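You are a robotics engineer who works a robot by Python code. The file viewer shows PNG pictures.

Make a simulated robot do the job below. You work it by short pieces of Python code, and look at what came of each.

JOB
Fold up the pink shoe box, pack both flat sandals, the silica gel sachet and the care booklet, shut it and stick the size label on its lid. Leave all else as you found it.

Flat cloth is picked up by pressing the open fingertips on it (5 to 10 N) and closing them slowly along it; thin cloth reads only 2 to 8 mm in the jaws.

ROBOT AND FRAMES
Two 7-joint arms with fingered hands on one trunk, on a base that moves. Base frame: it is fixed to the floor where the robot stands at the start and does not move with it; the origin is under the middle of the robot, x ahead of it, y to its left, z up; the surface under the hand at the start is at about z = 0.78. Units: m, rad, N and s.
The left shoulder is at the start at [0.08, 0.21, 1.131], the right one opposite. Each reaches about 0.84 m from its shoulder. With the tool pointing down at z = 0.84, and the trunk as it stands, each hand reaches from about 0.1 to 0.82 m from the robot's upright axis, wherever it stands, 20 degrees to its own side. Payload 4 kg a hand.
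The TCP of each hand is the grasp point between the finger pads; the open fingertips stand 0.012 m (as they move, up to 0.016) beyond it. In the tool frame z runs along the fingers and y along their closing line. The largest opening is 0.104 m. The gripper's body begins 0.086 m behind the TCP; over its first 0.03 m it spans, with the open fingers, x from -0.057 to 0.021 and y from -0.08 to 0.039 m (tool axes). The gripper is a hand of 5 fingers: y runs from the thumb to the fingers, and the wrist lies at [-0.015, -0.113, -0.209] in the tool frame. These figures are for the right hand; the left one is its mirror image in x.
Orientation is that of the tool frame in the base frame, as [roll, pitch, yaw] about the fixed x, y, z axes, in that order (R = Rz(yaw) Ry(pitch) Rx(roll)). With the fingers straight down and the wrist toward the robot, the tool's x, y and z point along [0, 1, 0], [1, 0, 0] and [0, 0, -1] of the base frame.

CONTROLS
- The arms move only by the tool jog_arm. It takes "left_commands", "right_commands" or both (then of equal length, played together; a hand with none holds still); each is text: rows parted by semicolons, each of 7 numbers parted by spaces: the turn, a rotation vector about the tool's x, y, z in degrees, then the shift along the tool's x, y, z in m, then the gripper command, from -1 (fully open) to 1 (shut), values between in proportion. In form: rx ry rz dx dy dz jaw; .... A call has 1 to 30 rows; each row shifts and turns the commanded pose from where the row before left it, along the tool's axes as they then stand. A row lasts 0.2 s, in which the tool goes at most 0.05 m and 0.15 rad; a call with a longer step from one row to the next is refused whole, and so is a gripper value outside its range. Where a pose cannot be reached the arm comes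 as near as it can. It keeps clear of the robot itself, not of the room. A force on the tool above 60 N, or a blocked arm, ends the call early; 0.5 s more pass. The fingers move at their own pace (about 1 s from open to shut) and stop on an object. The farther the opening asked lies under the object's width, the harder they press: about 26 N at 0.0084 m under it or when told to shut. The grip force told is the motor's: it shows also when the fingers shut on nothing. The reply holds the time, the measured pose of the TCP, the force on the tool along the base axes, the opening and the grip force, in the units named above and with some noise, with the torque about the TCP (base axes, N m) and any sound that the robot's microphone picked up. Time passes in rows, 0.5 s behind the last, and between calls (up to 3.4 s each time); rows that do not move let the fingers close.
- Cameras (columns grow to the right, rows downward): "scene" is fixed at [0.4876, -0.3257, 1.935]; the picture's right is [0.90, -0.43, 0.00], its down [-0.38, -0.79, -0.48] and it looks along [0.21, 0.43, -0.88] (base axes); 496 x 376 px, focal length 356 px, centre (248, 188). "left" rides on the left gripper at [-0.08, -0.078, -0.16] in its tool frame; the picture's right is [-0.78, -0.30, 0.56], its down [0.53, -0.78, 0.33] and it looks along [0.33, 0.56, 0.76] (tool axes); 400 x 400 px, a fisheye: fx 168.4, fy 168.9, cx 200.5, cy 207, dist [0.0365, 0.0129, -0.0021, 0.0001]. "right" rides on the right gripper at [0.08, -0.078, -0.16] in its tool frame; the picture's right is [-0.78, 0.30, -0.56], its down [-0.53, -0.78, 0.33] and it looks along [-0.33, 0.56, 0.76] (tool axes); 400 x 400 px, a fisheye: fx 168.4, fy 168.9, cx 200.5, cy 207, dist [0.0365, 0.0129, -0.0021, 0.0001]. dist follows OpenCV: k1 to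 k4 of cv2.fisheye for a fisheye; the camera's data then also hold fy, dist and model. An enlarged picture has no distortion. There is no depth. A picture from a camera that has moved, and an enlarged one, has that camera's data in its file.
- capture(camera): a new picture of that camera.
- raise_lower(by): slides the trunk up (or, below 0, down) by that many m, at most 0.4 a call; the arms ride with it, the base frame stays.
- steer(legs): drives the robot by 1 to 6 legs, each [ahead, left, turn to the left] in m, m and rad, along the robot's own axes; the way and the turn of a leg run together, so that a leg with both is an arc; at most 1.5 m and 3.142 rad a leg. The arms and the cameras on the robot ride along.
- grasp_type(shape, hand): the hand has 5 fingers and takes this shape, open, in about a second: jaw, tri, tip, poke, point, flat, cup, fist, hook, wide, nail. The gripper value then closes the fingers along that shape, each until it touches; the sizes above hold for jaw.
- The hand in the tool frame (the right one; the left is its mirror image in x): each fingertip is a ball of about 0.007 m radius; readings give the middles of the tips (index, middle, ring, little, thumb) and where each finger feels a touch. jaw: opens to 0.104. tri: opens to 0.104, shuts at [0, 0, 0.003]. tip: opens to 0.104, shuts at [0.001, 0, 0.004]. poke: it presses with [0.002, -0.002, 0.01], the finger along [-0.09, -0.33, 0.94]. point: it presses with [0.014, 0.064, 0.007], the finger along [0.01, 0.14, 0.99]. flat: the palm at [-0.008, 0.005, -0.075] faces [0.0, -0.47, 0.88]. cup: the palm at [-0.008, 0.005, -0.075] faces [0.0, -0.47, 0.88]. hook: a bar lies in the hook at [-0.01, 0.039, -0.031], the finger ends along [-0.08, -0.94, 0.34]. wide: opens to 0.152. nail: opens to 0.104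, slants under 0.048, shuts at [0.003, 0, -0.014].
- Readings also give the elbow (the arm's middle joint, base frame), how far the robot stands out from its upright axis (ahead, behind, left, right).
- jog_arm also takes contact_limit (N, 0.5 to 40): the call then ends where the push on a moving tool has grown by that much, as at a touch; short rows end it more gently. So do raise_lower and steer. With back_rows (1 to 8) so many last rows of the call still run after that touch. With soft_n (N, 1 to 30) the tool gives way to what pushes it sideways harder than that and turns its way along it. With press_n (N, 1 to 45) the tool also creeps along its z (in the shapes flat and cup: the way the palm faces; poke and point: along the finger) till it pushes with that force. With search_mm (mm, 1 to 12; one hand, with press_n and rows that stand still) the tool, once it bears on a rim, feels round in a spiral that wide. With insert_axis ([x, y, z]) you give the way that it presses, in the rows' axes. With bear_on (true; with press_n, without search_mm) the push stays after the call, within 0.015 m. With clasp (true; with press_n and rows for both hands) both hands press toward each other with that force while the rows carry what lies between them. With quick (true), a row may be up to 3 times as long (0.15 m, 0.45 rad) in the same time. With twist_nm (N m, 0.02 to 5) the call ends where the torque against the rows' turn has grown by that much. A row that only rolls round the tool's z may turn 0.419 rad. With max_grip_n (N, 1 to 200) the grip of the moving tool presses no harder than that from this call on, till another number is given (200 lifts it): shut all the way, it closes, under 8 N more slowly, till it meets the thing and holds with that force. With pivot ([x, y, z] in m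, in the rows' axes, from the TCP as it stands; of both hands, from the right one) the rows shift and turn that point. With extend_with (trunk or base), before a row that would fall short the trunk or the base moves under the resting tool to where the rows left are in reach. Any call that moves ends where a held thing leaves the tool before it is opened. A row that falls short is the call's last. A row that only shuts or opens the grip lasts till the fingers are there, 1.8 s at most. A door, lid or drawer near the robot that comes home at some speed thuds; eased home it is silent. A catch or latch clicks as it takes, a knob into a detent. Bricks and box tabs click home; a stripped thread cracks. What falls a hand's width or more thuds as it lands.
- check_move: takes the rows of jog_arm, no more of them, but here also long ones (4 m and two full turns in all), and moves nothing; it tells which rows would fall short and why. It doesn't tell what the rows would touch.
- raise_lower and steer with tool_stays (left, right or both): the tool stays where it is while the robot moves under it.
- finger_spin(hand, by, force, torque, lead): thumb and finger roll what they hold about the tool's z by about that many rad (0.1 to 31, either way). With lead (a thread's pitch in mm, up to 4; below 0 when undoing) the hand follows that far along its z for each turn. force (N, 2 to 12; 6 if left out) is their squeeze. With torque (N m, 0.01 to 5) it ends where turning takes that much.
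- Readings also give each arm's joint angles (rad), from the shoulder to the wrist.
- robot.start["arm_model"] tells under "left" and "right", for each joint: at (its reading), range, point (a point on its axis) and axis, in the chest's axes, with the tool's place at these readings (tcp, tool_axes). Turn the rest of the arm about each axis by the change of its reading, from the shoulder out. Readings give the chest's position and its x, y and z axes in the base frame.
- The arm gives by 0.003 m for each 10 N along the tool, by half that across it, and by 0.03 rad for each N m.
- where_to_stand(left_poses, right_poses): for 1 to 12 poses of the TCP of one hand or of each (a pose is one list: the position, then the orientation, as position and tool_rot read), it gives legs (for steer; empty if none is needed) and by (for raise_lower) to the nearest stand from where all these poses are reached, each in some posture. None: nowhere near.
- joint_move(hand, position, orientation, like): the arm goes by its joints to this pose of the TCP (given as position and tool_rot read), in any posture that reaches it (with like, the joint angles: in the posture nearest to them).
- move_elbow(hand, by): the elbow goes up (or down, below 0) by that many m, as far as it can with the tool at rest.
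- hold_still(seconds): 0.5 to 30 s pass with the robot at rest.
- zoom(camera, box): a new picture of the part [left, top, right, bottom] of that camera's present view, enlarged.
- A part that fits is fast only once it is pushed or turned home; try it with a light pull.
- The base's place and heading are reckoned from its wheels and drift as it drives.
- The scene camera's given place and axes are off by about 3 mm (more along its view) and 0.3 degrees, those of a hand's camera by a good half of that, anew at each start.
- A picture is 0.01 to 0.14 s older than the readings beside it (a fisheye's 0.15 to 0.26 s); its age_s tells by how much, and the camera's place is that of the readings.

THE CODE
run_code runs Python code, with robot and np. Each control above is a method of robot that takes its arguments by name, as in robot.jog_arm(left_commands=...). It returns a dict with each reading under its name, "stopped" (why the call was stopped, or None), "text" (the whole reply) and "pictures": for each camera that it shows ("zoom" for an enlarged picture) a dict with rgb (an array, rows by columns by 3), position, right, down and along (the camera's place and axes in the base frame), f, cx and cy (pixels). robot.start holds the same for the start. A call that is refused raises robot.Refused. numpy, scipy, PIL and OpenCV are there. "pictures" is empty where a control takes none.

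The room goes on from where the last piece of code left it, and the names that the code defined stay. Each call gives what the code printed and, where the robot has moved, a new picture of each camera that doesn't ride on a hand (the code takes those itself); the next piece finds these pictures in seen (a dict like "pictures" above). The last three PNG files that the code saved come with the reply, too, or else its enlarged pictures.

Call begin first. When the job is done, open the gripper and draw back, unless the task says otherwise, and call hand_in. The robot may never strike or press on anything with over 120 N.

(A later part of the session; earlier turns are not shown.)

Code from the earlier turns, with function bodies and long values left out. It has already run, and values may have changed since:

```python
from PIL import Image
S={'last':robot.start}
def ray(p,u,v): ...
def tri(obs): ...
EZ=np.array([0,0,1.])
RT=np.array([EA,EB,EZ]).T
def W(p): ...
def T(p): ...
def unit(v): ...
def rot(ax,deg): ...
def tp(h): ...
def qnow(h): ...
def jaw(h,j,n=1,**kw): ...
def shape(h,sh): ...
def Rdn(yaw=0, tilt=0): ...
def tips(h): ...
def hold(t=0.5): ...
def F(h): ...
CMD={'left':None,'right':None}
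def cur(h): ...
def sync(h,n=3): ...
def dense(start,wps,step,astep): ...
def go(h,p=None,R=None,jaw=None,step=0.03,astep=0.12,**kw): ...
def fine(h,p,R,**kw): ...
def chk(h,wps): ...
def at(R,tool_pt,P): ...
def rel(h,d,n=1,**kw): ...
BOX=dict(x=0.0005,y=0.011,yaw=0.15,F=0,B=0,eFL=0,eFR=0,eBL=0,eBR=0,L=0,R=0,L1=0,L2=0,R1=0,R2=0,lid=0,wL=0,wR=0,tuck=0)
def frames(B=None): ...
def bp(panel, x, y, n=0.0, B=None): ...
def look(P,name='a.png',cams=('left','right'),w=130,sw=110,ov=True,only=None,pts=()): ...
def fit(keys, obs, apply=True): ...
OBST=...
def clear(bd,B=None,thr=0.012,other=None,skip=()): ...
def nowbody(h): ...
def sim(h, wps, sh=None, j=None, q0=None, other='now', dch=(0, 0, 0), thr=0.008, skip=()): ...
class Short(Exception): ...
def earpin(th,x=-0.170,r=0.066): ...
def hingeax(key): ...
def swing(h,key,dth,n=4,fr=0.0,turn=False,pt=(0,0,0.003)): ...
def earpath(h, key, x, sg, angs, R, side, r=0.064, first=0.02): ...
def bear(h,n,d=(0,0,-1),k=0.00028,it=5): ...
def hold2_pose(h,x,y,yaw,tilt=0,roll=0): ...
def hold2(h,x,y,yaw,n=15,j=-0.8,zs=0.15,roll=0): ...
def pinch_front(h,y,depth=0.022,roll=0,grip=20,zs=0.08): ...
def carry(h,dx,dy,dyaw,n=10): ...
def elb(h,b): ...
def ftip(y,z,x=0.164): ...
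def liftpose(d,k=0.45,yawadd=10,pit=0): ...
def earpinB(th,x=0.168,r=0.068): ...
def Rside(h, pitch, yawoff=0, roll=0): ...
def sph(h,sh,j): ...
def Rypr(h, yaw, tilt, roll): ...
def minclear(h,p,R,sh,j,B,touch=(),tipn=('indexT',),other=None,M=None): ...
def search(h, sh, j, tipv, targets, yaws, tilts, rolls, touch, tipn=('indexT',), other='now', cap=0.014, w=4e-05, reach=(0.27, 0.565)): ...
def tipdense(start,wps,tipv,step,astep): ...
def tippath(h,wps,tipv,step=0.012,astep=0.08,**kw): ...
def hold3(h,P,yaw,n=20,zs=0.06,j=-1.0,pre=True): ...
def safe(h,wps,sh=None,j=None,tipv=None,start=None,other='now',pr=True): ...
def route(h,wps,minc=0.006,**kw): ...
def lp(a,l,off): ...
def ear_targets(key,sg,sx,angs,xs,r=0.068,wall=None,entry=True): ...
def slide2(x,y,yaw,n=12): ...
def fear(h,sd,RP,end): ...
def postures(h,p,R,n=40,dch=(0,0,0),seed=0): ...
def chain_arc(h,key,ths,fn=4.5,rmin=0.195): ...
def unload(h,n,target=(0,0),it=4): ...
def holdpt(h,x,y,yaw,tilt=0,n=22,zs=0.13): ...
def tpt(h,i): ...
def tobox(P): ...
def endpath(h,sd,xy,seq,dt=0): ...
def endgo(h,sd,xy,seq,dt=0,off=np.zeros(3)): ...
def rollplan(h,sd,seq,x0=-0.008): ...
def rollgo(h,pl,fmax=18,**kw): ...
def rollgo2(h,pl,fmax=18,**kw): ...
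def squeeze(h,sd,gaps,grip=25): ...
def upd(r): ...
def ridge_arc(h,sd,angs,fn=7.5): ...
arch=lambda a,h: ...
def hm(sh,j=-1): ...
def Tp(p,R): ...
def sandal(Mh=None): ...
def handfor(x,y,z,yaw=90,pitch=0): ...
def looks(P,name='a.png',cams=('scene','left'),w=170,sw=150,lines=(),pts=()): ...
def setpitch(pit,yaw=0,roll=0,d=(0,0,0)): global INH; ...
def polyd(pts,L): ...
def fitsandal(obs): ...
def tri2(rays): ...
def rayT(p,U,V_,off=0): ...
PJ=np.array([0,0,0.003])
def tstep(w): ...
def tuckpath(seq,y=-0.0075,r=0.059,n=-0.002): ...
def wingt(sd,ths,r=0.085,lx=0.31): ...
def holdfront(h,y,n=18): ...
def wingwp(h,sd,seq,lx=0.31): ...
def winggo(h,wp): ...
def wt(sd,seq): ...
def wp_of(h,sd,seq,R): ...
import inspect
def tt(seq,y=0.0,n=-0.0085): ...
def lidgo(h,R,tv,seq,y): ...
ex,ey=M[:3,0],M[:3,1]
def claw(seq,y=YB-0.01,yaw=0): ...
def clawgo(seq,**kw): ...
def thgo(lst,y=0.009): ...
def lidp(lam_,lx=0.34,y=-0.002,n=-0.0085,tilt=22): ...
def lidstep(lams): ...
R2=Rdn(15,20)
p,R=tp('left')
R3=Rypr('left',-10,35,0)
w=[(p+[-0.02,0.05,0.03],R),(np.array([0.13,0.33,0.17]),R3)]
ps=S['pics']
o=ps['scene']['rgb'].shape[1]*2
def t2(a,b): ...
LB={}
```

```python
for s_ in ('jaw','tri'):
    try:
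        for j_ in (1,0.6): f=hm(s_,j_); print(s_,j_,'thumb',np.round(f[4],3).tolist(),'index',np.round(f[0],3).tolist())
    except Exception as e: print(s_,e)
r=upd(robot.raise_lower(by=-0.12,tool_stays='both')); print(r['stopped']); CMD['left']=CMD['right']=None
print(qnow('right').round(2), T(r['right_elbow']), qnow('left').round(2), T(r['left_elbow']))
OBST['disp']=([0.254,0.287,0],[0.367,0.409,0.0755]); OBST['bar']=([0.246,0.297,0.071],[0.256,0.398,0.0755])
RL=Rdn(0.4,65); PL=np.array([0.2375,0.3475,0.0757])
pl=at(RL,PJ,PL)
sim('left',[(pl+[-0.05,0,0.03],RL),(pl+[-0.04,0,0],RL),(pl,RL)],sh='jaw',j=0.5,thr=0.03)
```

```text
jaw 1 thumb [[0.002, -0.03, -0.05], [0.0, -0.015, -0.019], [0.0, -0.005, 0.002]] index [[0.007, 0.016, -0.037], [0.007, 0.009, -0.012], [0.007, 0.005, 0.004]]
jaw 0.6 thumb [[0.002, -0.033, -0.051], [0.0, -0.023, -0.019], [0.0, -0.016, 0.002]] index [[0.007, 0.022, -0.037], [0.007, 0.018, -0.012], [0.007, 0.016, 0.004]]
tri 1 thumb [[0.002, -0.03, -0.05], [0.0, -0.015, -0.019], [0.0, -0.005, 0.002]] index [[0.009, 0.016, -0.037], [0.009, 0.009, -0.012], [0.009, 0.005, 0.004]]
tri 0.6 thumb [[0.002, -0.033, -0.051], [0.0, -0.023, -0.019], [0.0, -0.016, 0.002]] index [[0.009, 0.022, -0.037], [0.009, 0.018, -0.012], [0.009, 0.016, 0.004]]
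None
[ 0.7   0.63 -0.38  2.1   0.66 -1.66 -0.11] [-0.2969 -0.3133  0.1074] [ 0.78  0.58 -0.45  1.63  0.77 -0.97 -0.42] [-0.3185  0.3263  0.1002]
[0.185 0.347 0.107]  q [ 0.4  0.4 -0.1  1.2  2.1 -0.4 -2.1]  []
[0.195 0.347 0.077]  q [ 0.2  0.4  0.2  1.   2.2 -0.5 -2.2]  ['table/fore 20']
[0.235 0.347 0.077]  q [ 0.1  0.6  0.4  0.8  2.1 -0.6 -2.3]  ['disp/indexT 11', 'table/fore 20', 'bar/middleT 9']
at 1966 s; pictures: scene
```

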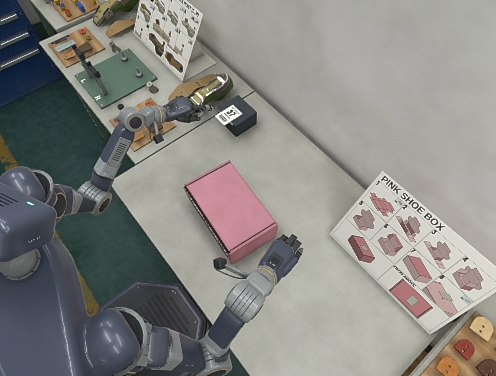

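```python
shape('left','tri'); jaw('left',0.5,3,max_grip_n=6)
w=[(pl+[-0.06,0,0.04],RL)]
print(chk('left',dense(cur('left'),w+[(pl+[-0.04,0,0],RL),(pl,RL)],0.03,0.12))); route('left',w)
print(qnow('left').round(2),T(S['last']['left_elbow']))
fine('left',pl+[-0.04,0,0.0],RL,step=0.012); hold(0.5)
print(qnow('left').round(2),T(S['last']['left_elbow']),F('left'),tp('left')[0],tips('left').round(4)); print(clear(nowbody('left'),BOX,0.04))
cs_=[LB[k] for k in ('TL','TR','BR','BL','TL')]
looks(PL,'a.png',cams=('scene','left'),w=60,sw=62,pts=[W(c) for c in cs_[:4]] if False else ())
```

```text
every row is in reach
clear: ['62 table/wrist']
[ 0.53  0.35 -0.22  1.25  2.18 -0.37 -2.06] [-0.3464  0.2621  0.0721]
[ 0.4   0.41 -0.05  1.05  2.35 -0.48 -2.31] [-0.3257  0.2564  0.0762] [-0.8725  0.2208 -0.2   ] [0.1946 0.3481 0.0765] [[0.207  0.3392 0.0928]
 [0.2059 0.3575 0.093 ]
 [0.1412 0.3721 0.0931]
 [0.1349 0.3837 0.0956]
 [0.1886 0.3483 0.0563]]
['table/fore 20', 'bar/indexT 36']
at 1975 s; pictures: scene, a.png
```

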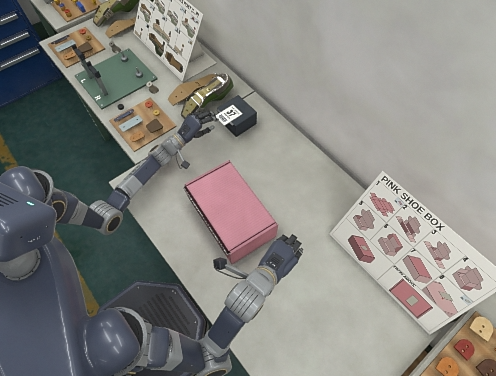

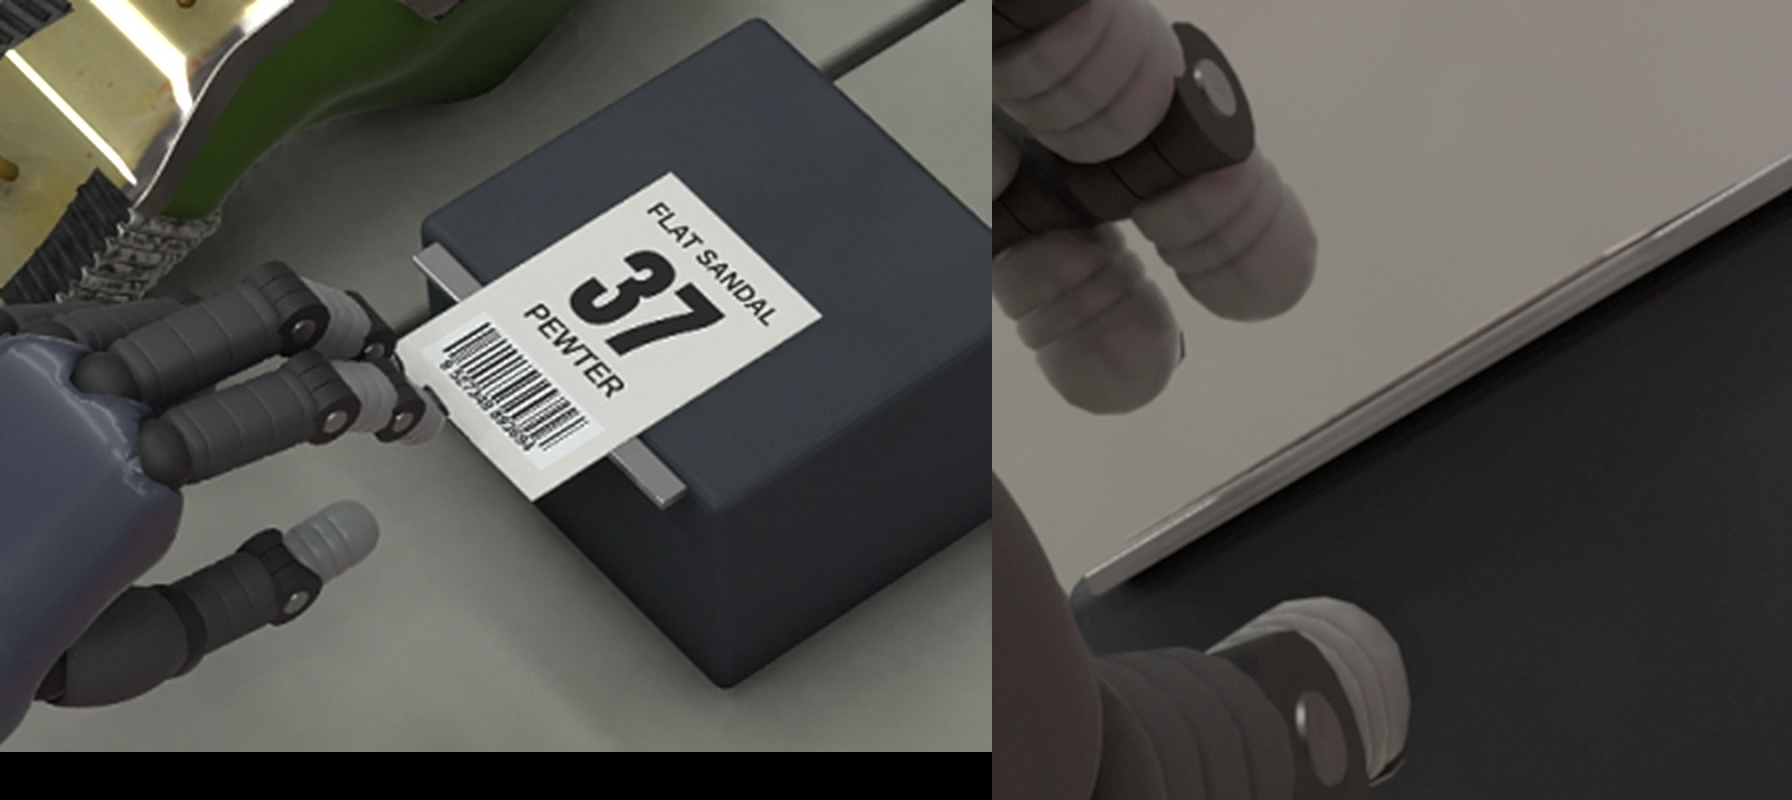

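```python
p=S['pics']['left']; o=992
for uv,ab in [((1127,540),(0.2222,0.3779)),((1660,223),(0.3129,0.3181)),((1605,255),(0.2226,0.3171))]:
    c,d=ray(p,(uv[0]-o)/2,uv[1]/2); c=T(c); d=RT.T@d; s=((np.array(ab)-c[:2])@d[:2])/(d[:2]@d[:2]); print(c+s*d)
fine('left',pl+[0.001,0,-0.0005],RL,step=0.008); hold(0.5)
print(F('left'),tp('left')[0],tips('left').round(4)[[0,1,4]],S['last'].get('left_touch'))
looks(PL+[0.01,0,0],'a.png',cams=('scene','left'),w=70,sw=62)
```

```text
[0.2231 0.3763 0.076 ]
[0.311  0.3273 0.0771]
[0.223  0.3156 0.0759]
[-0.2639  0.9952  0.5   ] [0.2368 0.345  0.0764] [[0.2491 0.336  0.0927]
 [0.248  0.3544 0.0929]
 [0.2306 0.3451 0.0562]] None
at 1979 s; pictures: scene, a.png
```

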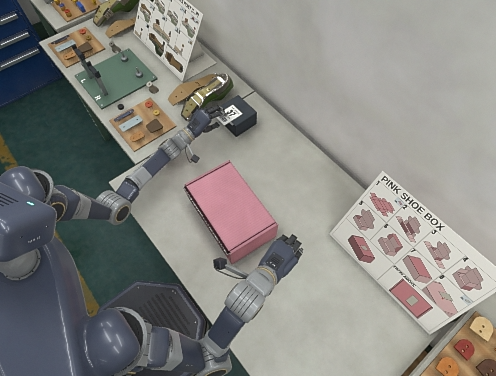

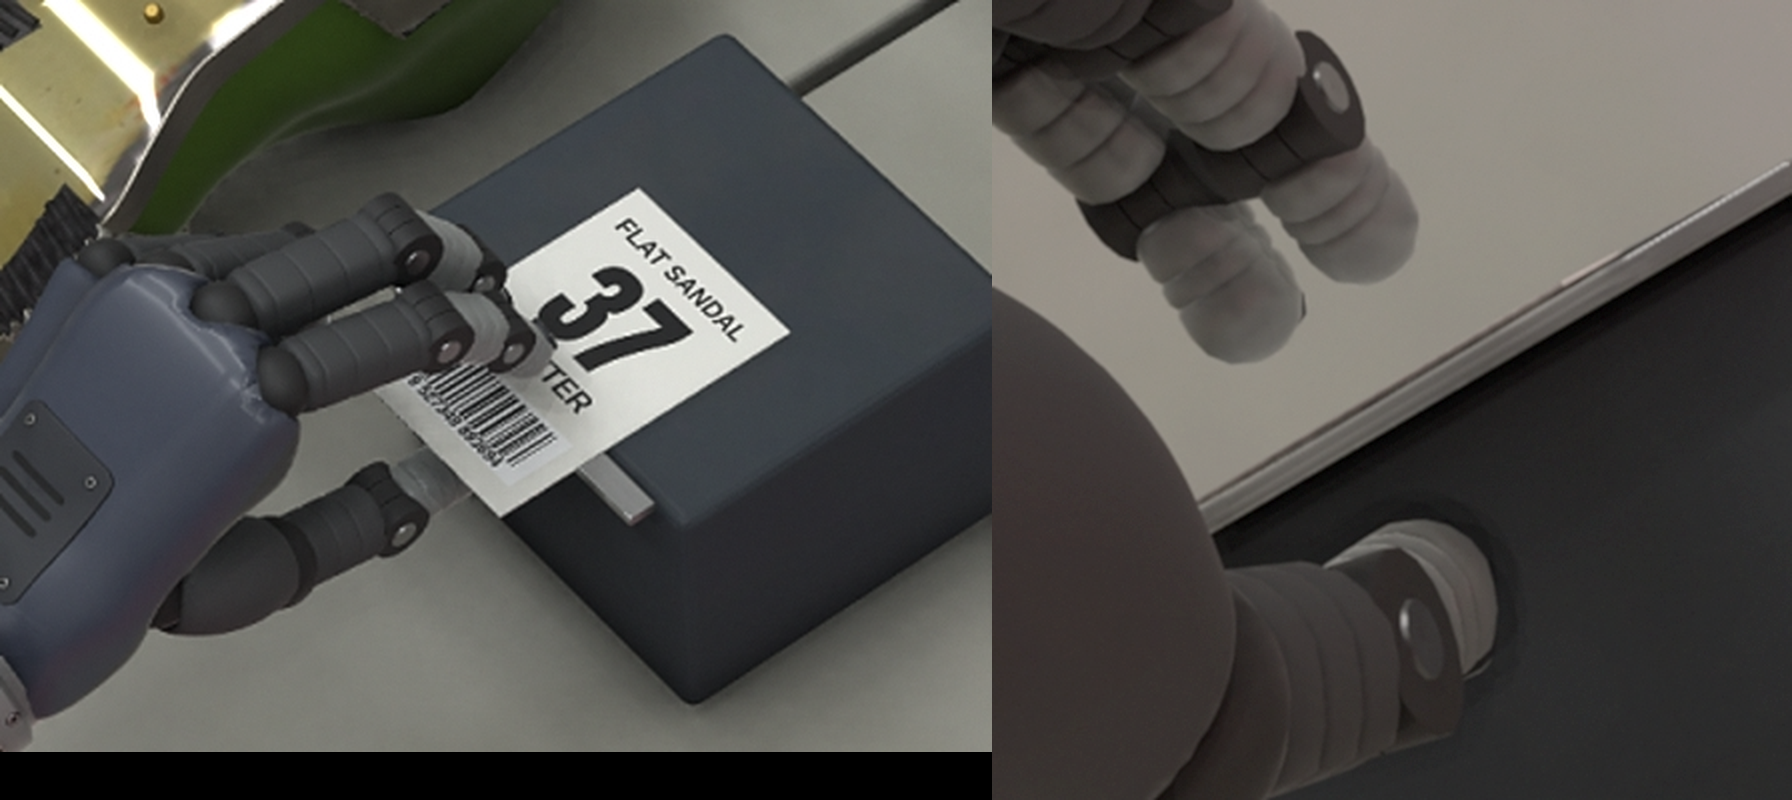

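```python
rel('left',(0.0,0.003,0),2)
jaw('left',0.8,3,max_grip_n=6); r=S['last']; print(F('left'),r['left_finger_gap'],r['left_grasp_force'],tips('left').round(4)[[0,1,4]],r.get('left_touch'))
jaw('left',1,3,max_grip_n=6); hold(0.5); r=S['last']; print(F('left'),r['left_finger_gap'],r['left_grasp_force'],tips('left').round(4)[[0,1,4]],r.get('left_touch'))
looks(PL+[0.01,0,0],'a.png',cams=('scene','left'),w=70,sw=62)
```

```text
[ 0.4147  0.8234 -0.9   ] 0.0108 0.1 [[0.2461 0.341  0.0848]
 [0.2465 0.3579 0.0844]
 [0.2345 0.3497 0.0629]] None
[ 1.3339 -0.0281  2.9   ] 0.0016 5.9 [[0.2438 0.3419 0.0789]
 [0.2443 0.3602 0.0805]
 [0.2366 0.3504 0.0682]] [[-0.0092, 0.0019, 0.0065], [0.0081, 0.003, 0.0082], None, None, [-0.0013, -0.0043, -0.0072]]
at 1983 s; pictures: scene, a.png
```

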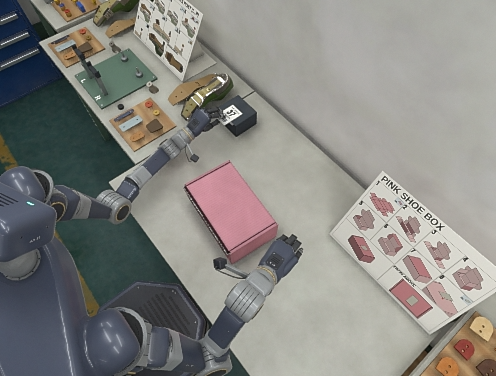

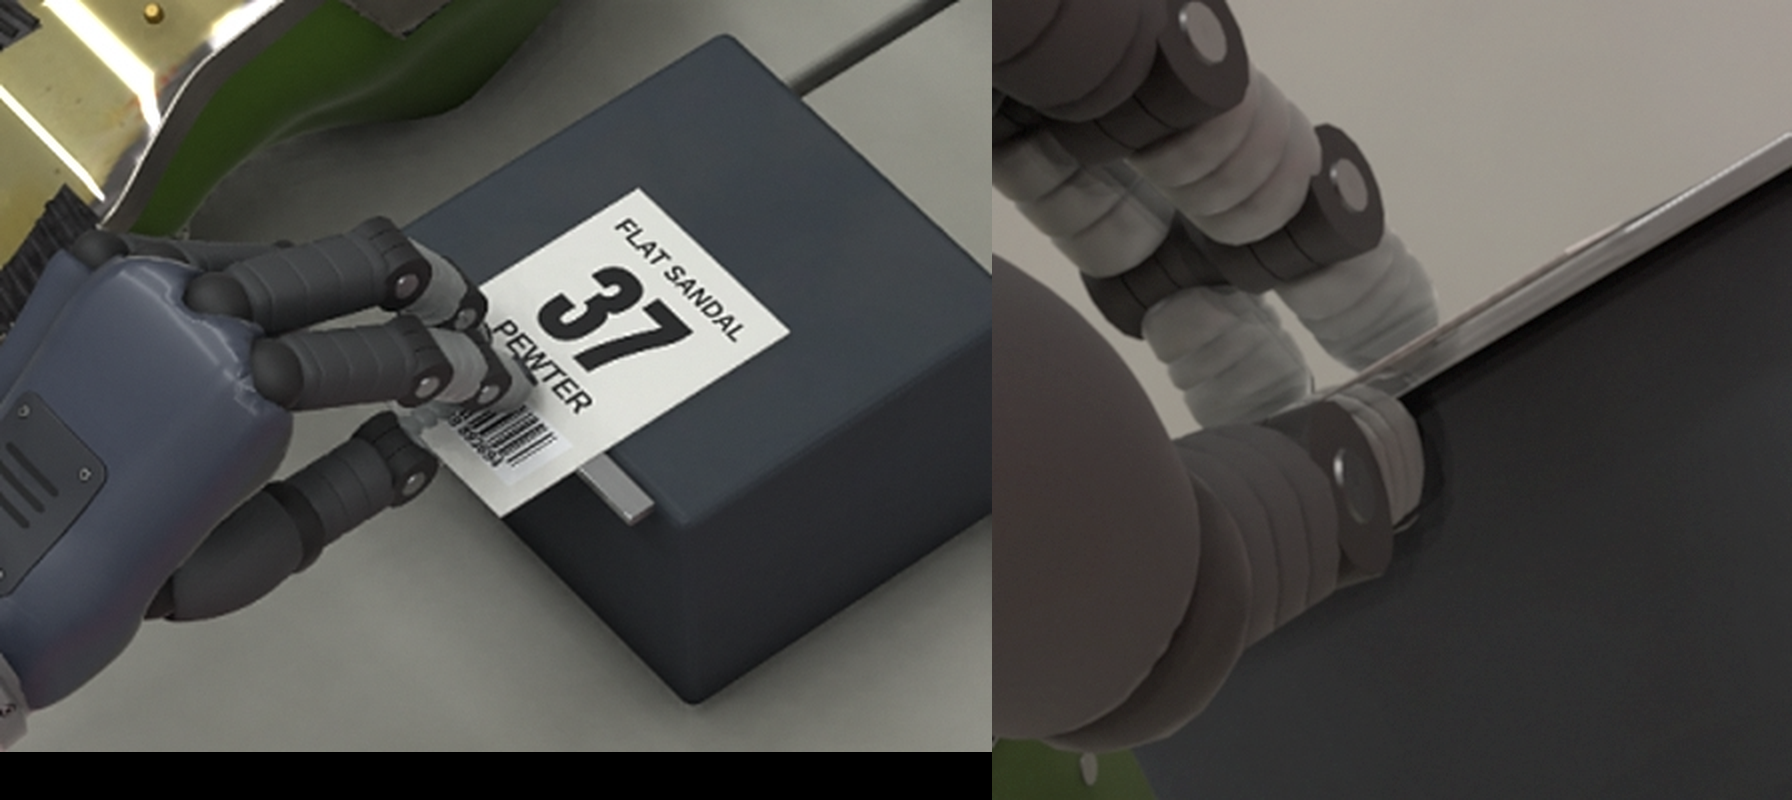

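```python
def st(h='left'):
    r=S['last']; print(F(h).round(1),np.round(r[h+'_moment'],2),r[h+'_finger_gap'],r[h+'_grasp_force'],tp(h)[0],[None if t is None else np.round(t,3).tolist() for t in r.get(h+'_touch') or []])
rel('left',(0,0,0.002),2); st()
for i in range(3):
    r=rel('left',(-0.002,0,0.001),2); st()
    if r['stopped'] or np.linalg.norm(F('left'))>8: break
looks(PL+[0.01,0,0],'a.png',cams=('scene','left'),w=90,sw=62)
```

```text
[ 1.2 -0.6  1.4] [ 0.03 -0.06  0.01] 0.0016 6.1 [0.2378 0.3506 0.0759] [[-0.007, 0.003, 0.006], [0.008, 0.003, 0.006], None, None, [0.0, -0.004, -0.006]]
[ 0.3 -0.3  0.8] [ 0.05 -0.07 -0.02] 0.0016 5.8 [0.2343 0.3505 0.0781] [[-0.008, 0.002, 0.006], [0.009, 0.003, 0.005], None, None, [-0.0, -0.002, -0.004]]
[ 0.4 -0.6  0.5] [ 0.03 -0.02 -0.02] 0.0016 5.9 [0.2334 0.3496 0.0799] [[-0.008, 0.0, 0.005], [0.009, 0.001, 0.004], None, None, [-0.0, -0.003, -0.004]]
[ 1.1 -0.4  0.8] [ 0.02 -0.04  0.03] 0.0015 6.4 [0.2295 0.3512 0.0798] [[-0.008, 0.0, 0.007], [0.009, -0.0, 0.006], None, None, [-0.0, -0.004, -0.004]]
at 1986 s; pictures: scene, a.png
```

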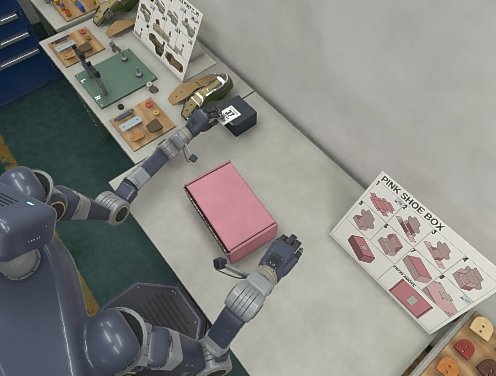

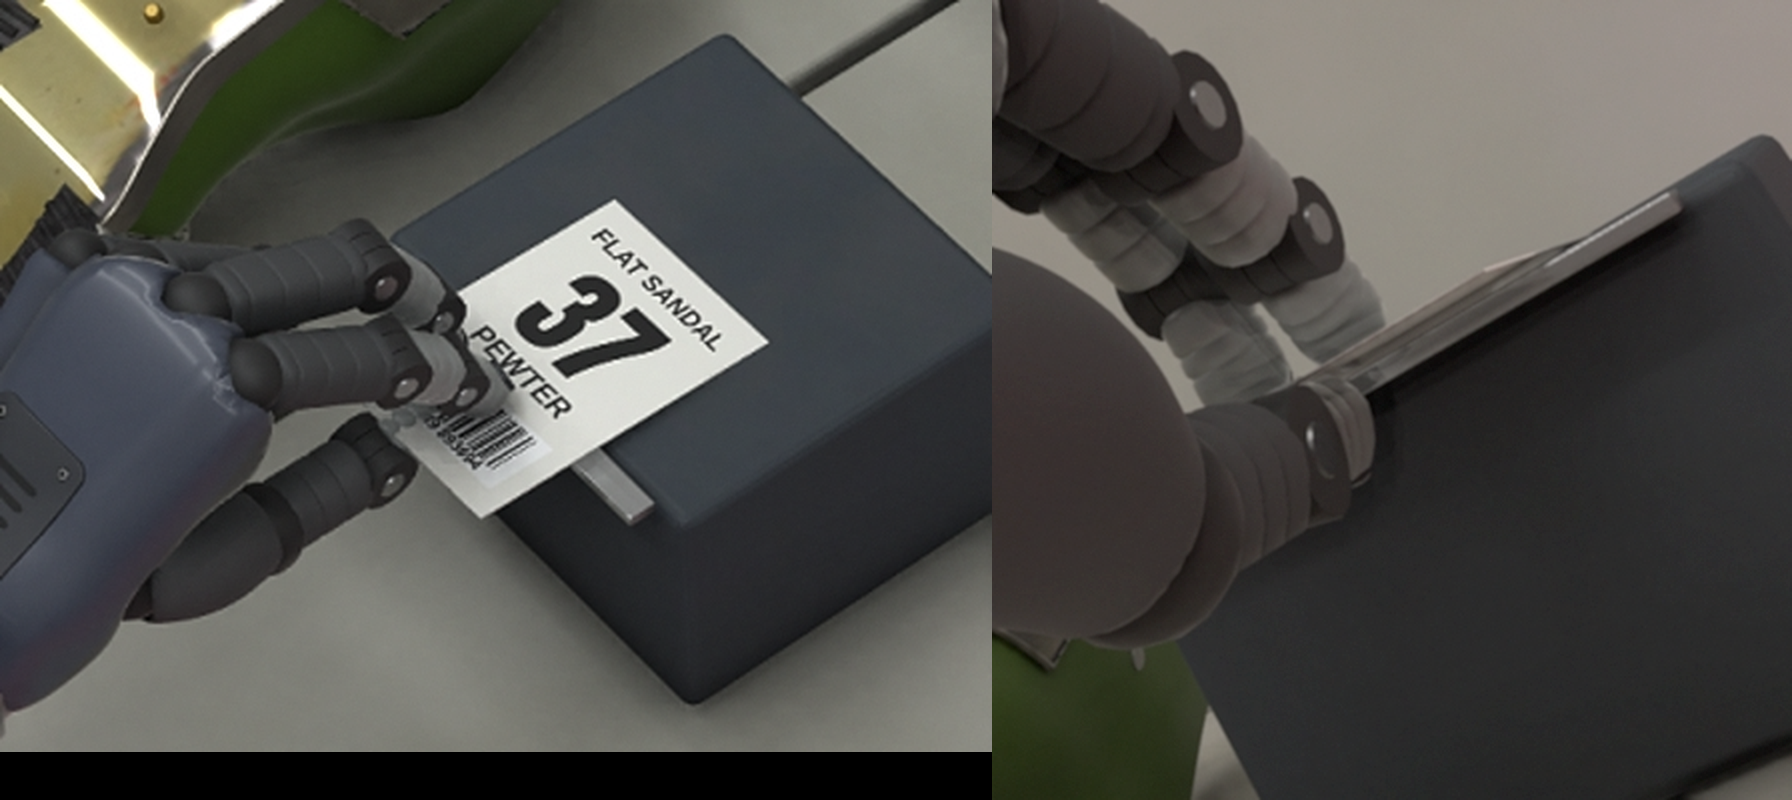

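```python
for i in range(5):
    r=rel('left',(-0.002,0,0.01),3); st()
    if r['stopped']: break
looks(tp('left')[0]+[0.025,0,-0.01],'a.png',cams=('scene','left'),w=90,sw=62)
```

```text
[ 0.5 -0.  -1. ] [ 0.02 -0.04 -0.02] 0.002 6.1 [0.2271 0.3496 0.0886] [[-0.009, 0.001, 0.005], [0.008, 0.001, 0.004], None, None, [0.0, -0.0, 0.0]]
[ 0.5  0.3 -0.2] [ 0.    0.02 -0.01] 0.0021 6.1 [0.2261 0.3489 0.0988] [[-0.009, -0.001, 0.005], [0.009, 0.001, 0.004], None, None, [-0.0, 0.0, 0.001]]
[ 0.  -0.6 -0.4] [-0.01 -0.01 -0.02] 0.0 6.4 [0.2233 0.3492 0.1079] [[-0.01, 0.0, 0.004], [0.009, 0.0, 0.002], None, None, [0.0, -0.0, 0.003]]
[-0.4  0.3 -1.2] [-0.03  0.03 -0.01] 0.0006 6.3 [0.2219 0.349  0.12  ] [[-0.007, 0.0, 0.003], [0.009, 0.0, 0.003], None, None, [-0.0, -0.0, 0.002]]
[-0.5  0.4  0.5] [0.   0.01 0.  ] 0.0008 5.9 [0.2202 0.3496 0.1282] [[-0.008, -0.0, 0.003], [0.008, 0.0, 0.003], None, None, [0.001, 0.0, 0.002]]
at 1991 s; pictures: scene, a.png
```

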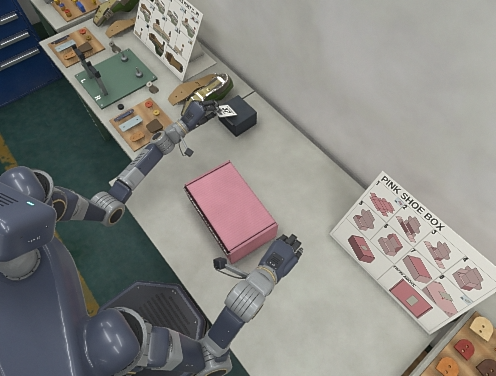

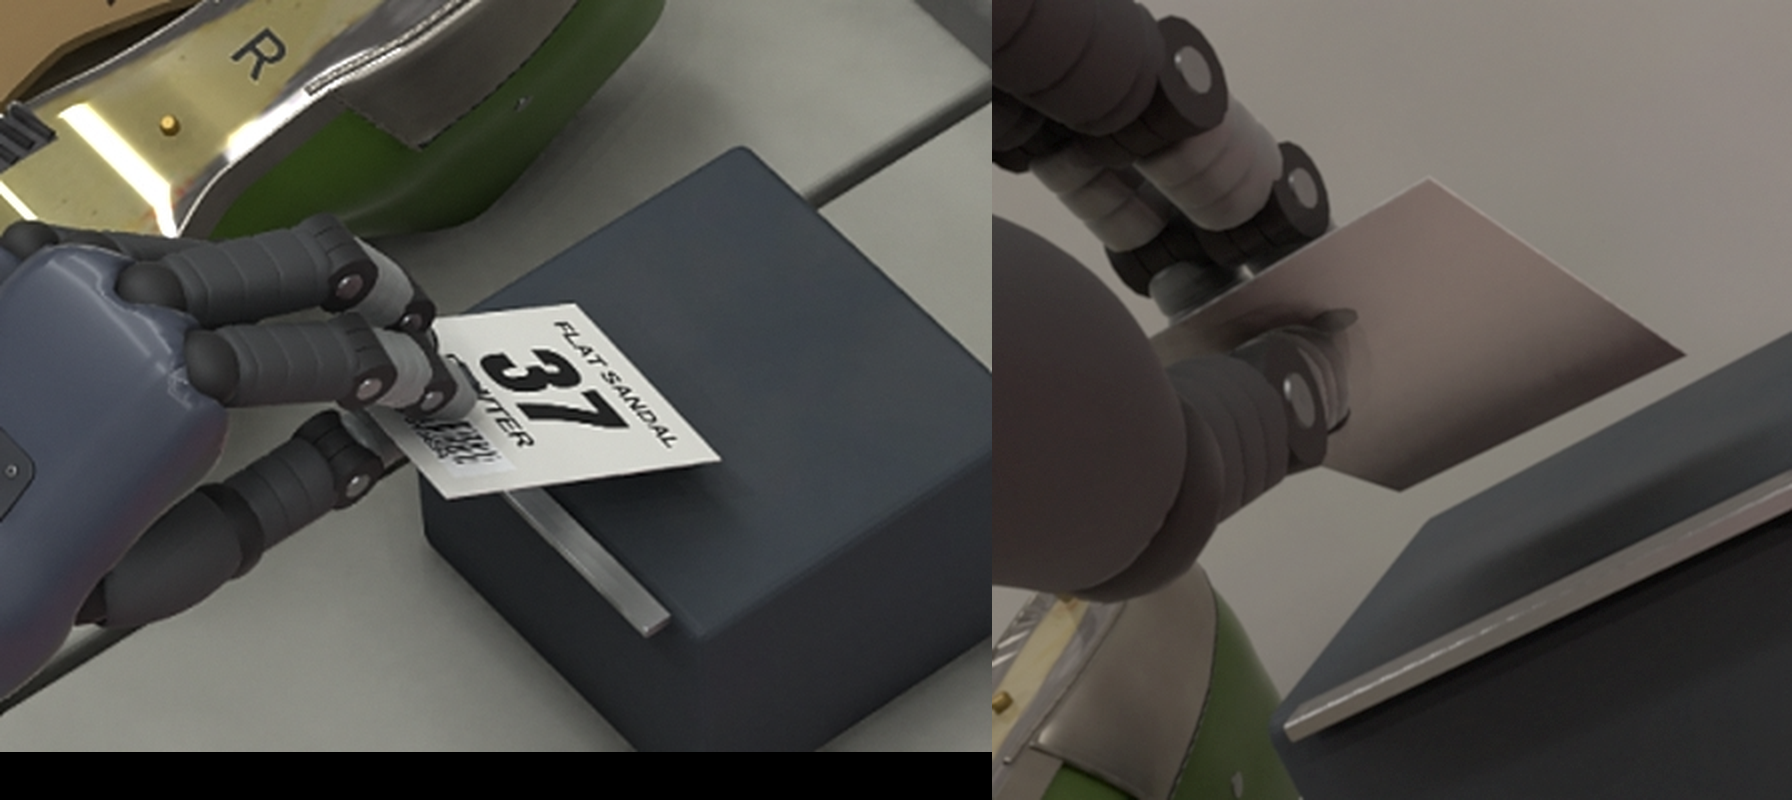

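```python
ps=S['pics']; o=992
p,R=tp('left'); LT={}
for k,a,b in [('TL',(575,304),(1400,492)),('TR',(721,461),(1686,355)),('BR',(445,498),(1429,178))]:
    X,e=t2(a,b); LT[k]=R.T@(X-p); print(k,X,LT[k],round(e,4))
print(np.linalg.norm(LT['TL']-LT['TR']),np.linalg.norm(LT['BR']-LT['TR']))
z=robot.zoom(camera='scene',box=[372,258,452,338]); zp=list(z['pictures'].values())[0]
im=Image.fromarray(zp['rgb']); print(im.size); im.resize((im.width*2,im.height*2),Image.LANCZOS).save('a.png')
```

```text
TL [0.2856 0.3739 0.0956] [ 0.024  -0.0018  0.0732] 0.0005
TR [0.2835 0.3138 0.0936] [-0.036  -0.0049  0.0718] 0.001
BR [0.2049 0.3146 0.1377] [-0.0349  0.0019 -0.018 ] 0.0004
0.06013404513773641 0.0901283841372817
(496, 376)
at 1991 s; pictures: a.png
```

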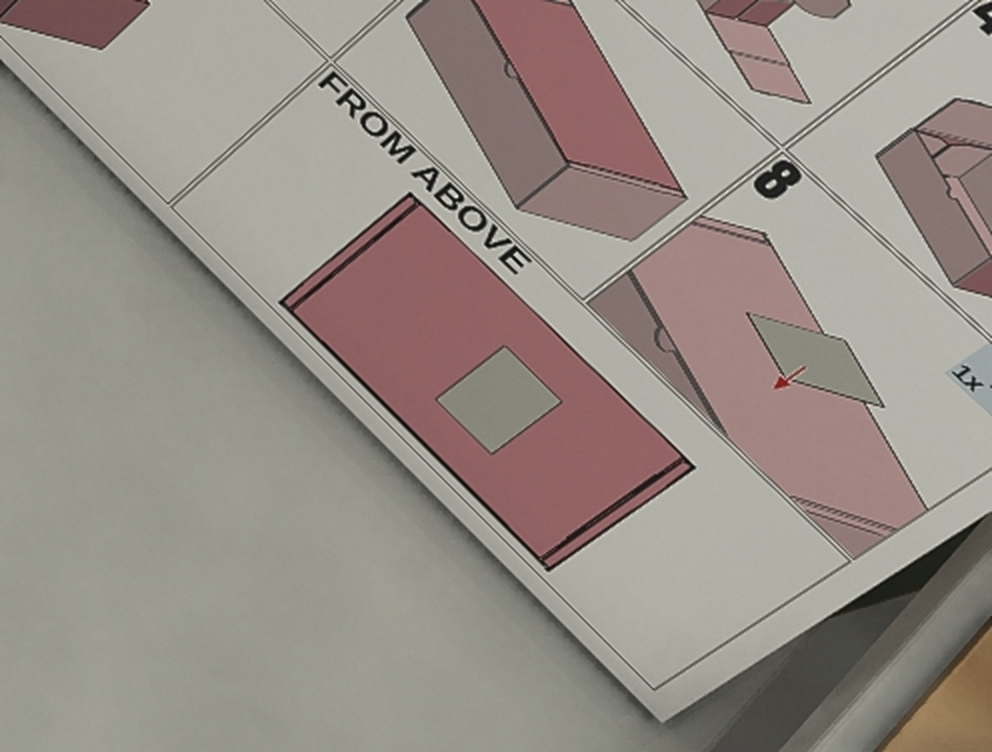

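```python
import cv2
src=np.float32([[411,193],[695,467],[548,570],[280,302]]); dst=np.float32([[0.091,0.1485],[0.091,-0.1485],[-0.091,-0.1485],[-0.091,0.1485]])
Hm=cv2.getPerspectiveTransform(src,dst); lab=cv2.perspectiveTransform(np.float32([[[505,346],[560,400],[491,453],[437,399]]]),Hm)[0]; print(lab,lab.mean(0))
look(bp('base',0,0,0.08),'b.png',cams=('scene','right'),sw=135,w=170,only=('lid','F','B','L1','R1','R'))
```

```text
[[ 0.045   0.0096]
 [ 0.0447 -0.0488]
 [-0.0454 -0.0498]
 [-0.0451  0.0092]] [-0.0002 -0.0199]
at 1991 s; pictures: b.png
```

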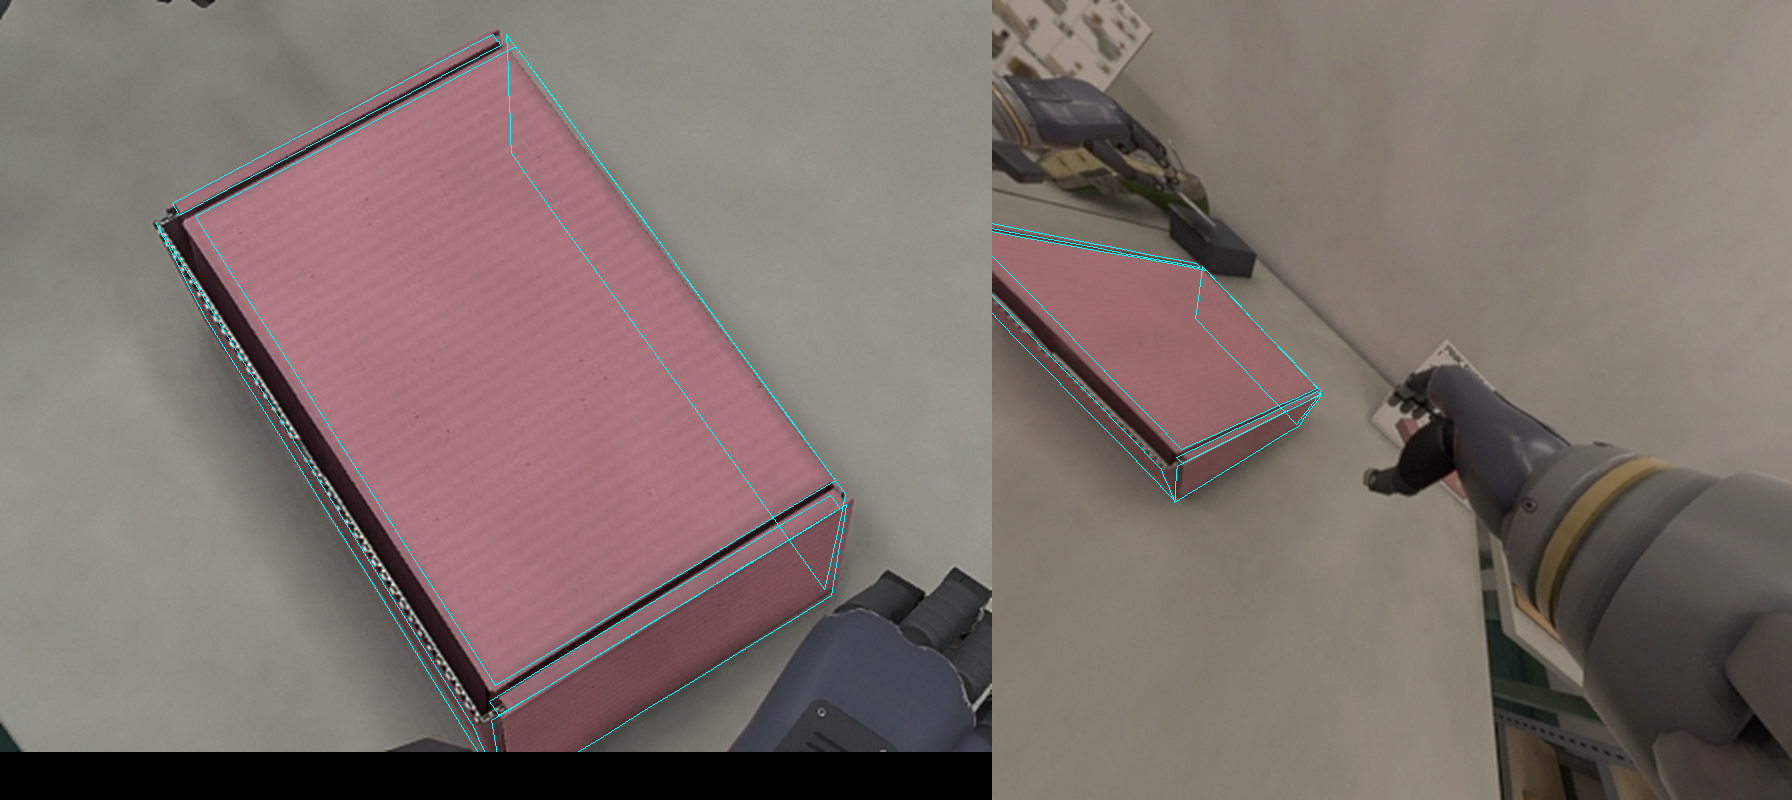

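```python
fit(['x','y','yaw','B','lid','F'],[('scene','lid',0.3725,0.135,189,223),('scene','lid',0.1985,0.135,507,51),('scene','lid',0.1985,-0.135,833,483),('scene','lid',0.3725,-0.135,489,688),('scene','F',-0.197,0.143,155,224),('scene','F',-0.197,-0.143,480,718),('scene','L',0.0895,0.256,498,33),('scene','R',0.0895,-0.256,850,501),('right','lid',0.3725,-0.135,1179,450),('right','F',-0.0895,-0.143,1173,499)],apply=False)
look(bp('base',0,0,0.08),'b.png',cams=('scene',),sw=135,ov=False)
z=robot.zoom(camera='scene',box=[335,222,395,282]); zp=list(z['pictures'].values())[0]
im=Image.fromarray(zp['rgb']); im.resize((im.width*2,im.height*2),Image.LANCZOS).save('a.png')
```

```text
{'x': np.float64(0.0209), 'y': np.float64(0.0194), 'yaw': np.float64(-6.2566), 'B': np.float64(90.6252), 'lid': np.float64(89.1679), 'F': np.float64(85.8466)} resid [-1. -2.  0. -1. -3. -1.  3.  2.  3. -1. -1.  3. -2. -2. -2.  1. -0.  1.  4. -1.]
at 1991 s; pictures: b.png, a.png
```

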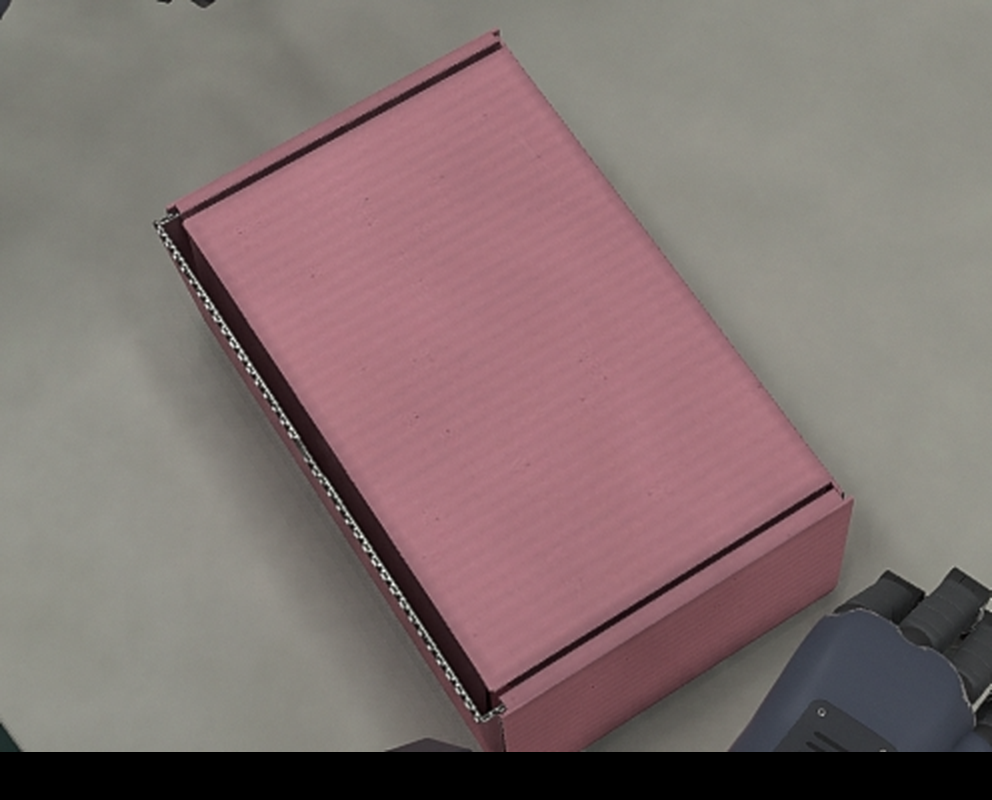

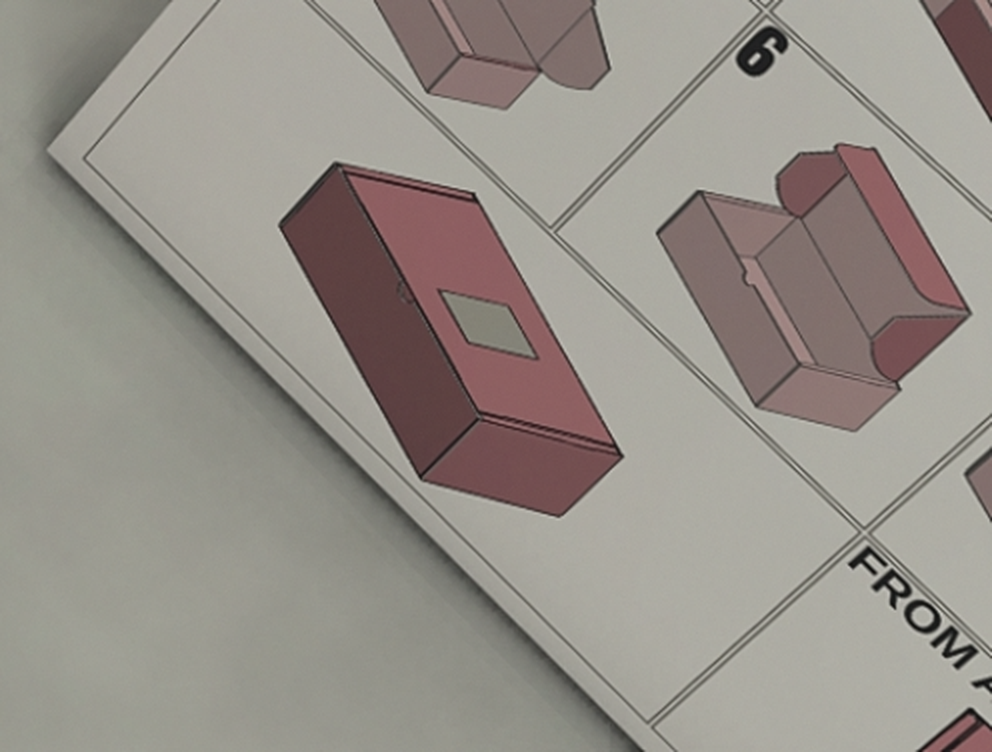

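```python
BOX.update(x=0.0209,y=0.0194,yaw=-6.26,B=90.6,lid=89.3,F=85.9,tuck=88); M=frames()['base']; ex,ey=M[:3,0],M[:3,1]
Hm=cv2.getPerspectiveTransform(np.float32([[473,194],[623,456],[479,419],[336,163]]),dst); print(cv2.perspectiveTransform(np.float32([[[440,290],[507,306],[538,360],[470,343]]]),Hm)[0].mean(0))
def labframe(LT):
    E=(LT['TL']+LT['TR'])/2; v=unit(LT['TL']-LT['TR']); u=LT['TR']-LT['BR']; u=unit(u-(u@v)*v); return E,np.c_[u,v,np.cross(u,v)]
E,Lm=labframe(LT); print(E,Lm)
FE=bp('lid',0.243,-0.020,-0.0018); print(FE,tobox(FE))
def labpose(alpha,dz=0.0):
    Rw_=np.c_[ex,ey,EZ]@rot((0,1,0),alpha); R=Rw_@Lm.T; return FE+EZ*dz-R@E,R
for al in (29,26,23):
    print(al,end=' '); sim('left',[labpose(al)],thr=0.015,other=None,skip=('tuck','wL','wR'))
p,R=tp('left'); w=[(p+[-0.04,0,0.07],R),(labpose(26,0.06)[0]+ey*0.15+ex*0.05,labpose(26)[1]),labpose(26,0.04),labpose(26,0.0)]
print(chk('left',dense(cur('left'),w,0.04,0.15))); sim('left',w,thr=0.015)
```

```text
[ 0.003  -0.0208]
[-0.006  -0.0033  0.0725] [[-0.0183  0.9984 -0.0537]
 [-0.0758  0.0522  0.9958]
 [ 0.997   0.0223  0.0747]]
[ 0.0623 -0.0053  0.1124] [ 0.0439 -0.02    0.1124]
29 [-0.002  0.006  0.145]  q [-1.7  1.2  2.3  1.8  1.6 -0.8 -2.6]  []
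26 [-0.003  0.007  0.142]  q [-1.7  1.2  2.3  1.8  1.6 -0.9 -2.7]  ['lid/thumbP 10']
23 [-0.005  0.007  0.139]  q [-1.7  1.2  2.3  1.7  1.7 -1.  -2.7]  ['F/thumbP 9', 'lid/thumbP 3']
every row is in reach
[0.18  0.35  0.198]  q [ 0.7  0.5 -0.5  1.4  1.6 -0.2 -1.3]  []
[0.063 0.15  0.202]  q [ 1.1 -0.1 -1.1  1.9  0.1 -0.  -0.2]  []
[-0.003  0.007  0.182]  q [ 1.  -0.6 -1.3  1.9 -0.1  0.2 -0.4]  []
[-0.003  0.007  0.142]  q [ 0.9 -0.6 -1.2  1.8 -0.1  0.4 -0.4]  ['lid/thumbP 10', 'tuck/thumbP 10']
at 1991 s; pictures: scene
```

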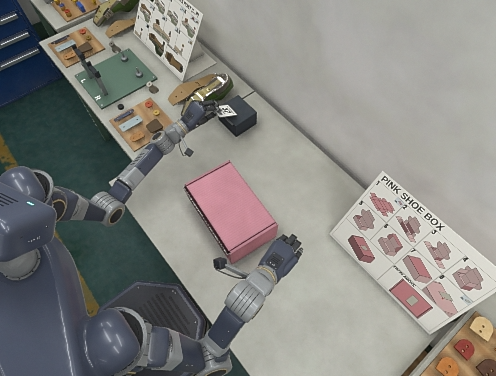

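```python
p,R=tp('left'); w=[(p+[-0.04,0,0.07],R),(labpose(32,0.06)[0]+ey*0.15+ex*0.05,labpose(32)[1]),labpose(35,0.04)]
route('left',w,step=0.02,astep=0.08); st(); sync('left'); go('left',*labpose(35,0.03),step=0.01); st()
print(qnow('left').round(2),T(S['last']['left_elbow']))
p,R=tp('left'); LT['BL']=LT['BR']+LT['TL']-LT['TR']
def lablines(LT):
    p,R=tp('left'); c=[p+R@LT[k] for k in ('TL','TR','BR','BL','TL')]; return c
looks(p+R@np.array([0,0,0.03]),'a.png',cams=('scene','left'),w=90,sw=62)
looks(p+R@np.array([0,0,0.03]),'b.png',cams=('right',),w=90,sw=62)
```

```text
clear: ['59 bar/thumbT', '70 L/cam', '68 lid/thumbT']
[-0.1  0.4  0.8] [0.   0.01 0.02] 0.0002 5.9 [0.0004 0.0067 0.1909] [[-0.008, 0.001, 0.003], [0.009, -0.0, 0.003], None, None, [0.0, 0.0, 0.002]]
[-0.2 -0.9 -0.6] [-0.02 -0.01  0.01] 0.0002 6.2 [0.0039 0.0062 0.1824] [[-0.009, -0.0, 0.003], [0.009, 0.0, 0.001], None, None, [0.0, -0.001, 0.003]]
[-0.24  0.02 -0.55  1.94 -1.29 -0.75  1.16] [-0.4254  0.2305  0.061 ]
at 1999 s; pictures: scene, a.png, b.png
```

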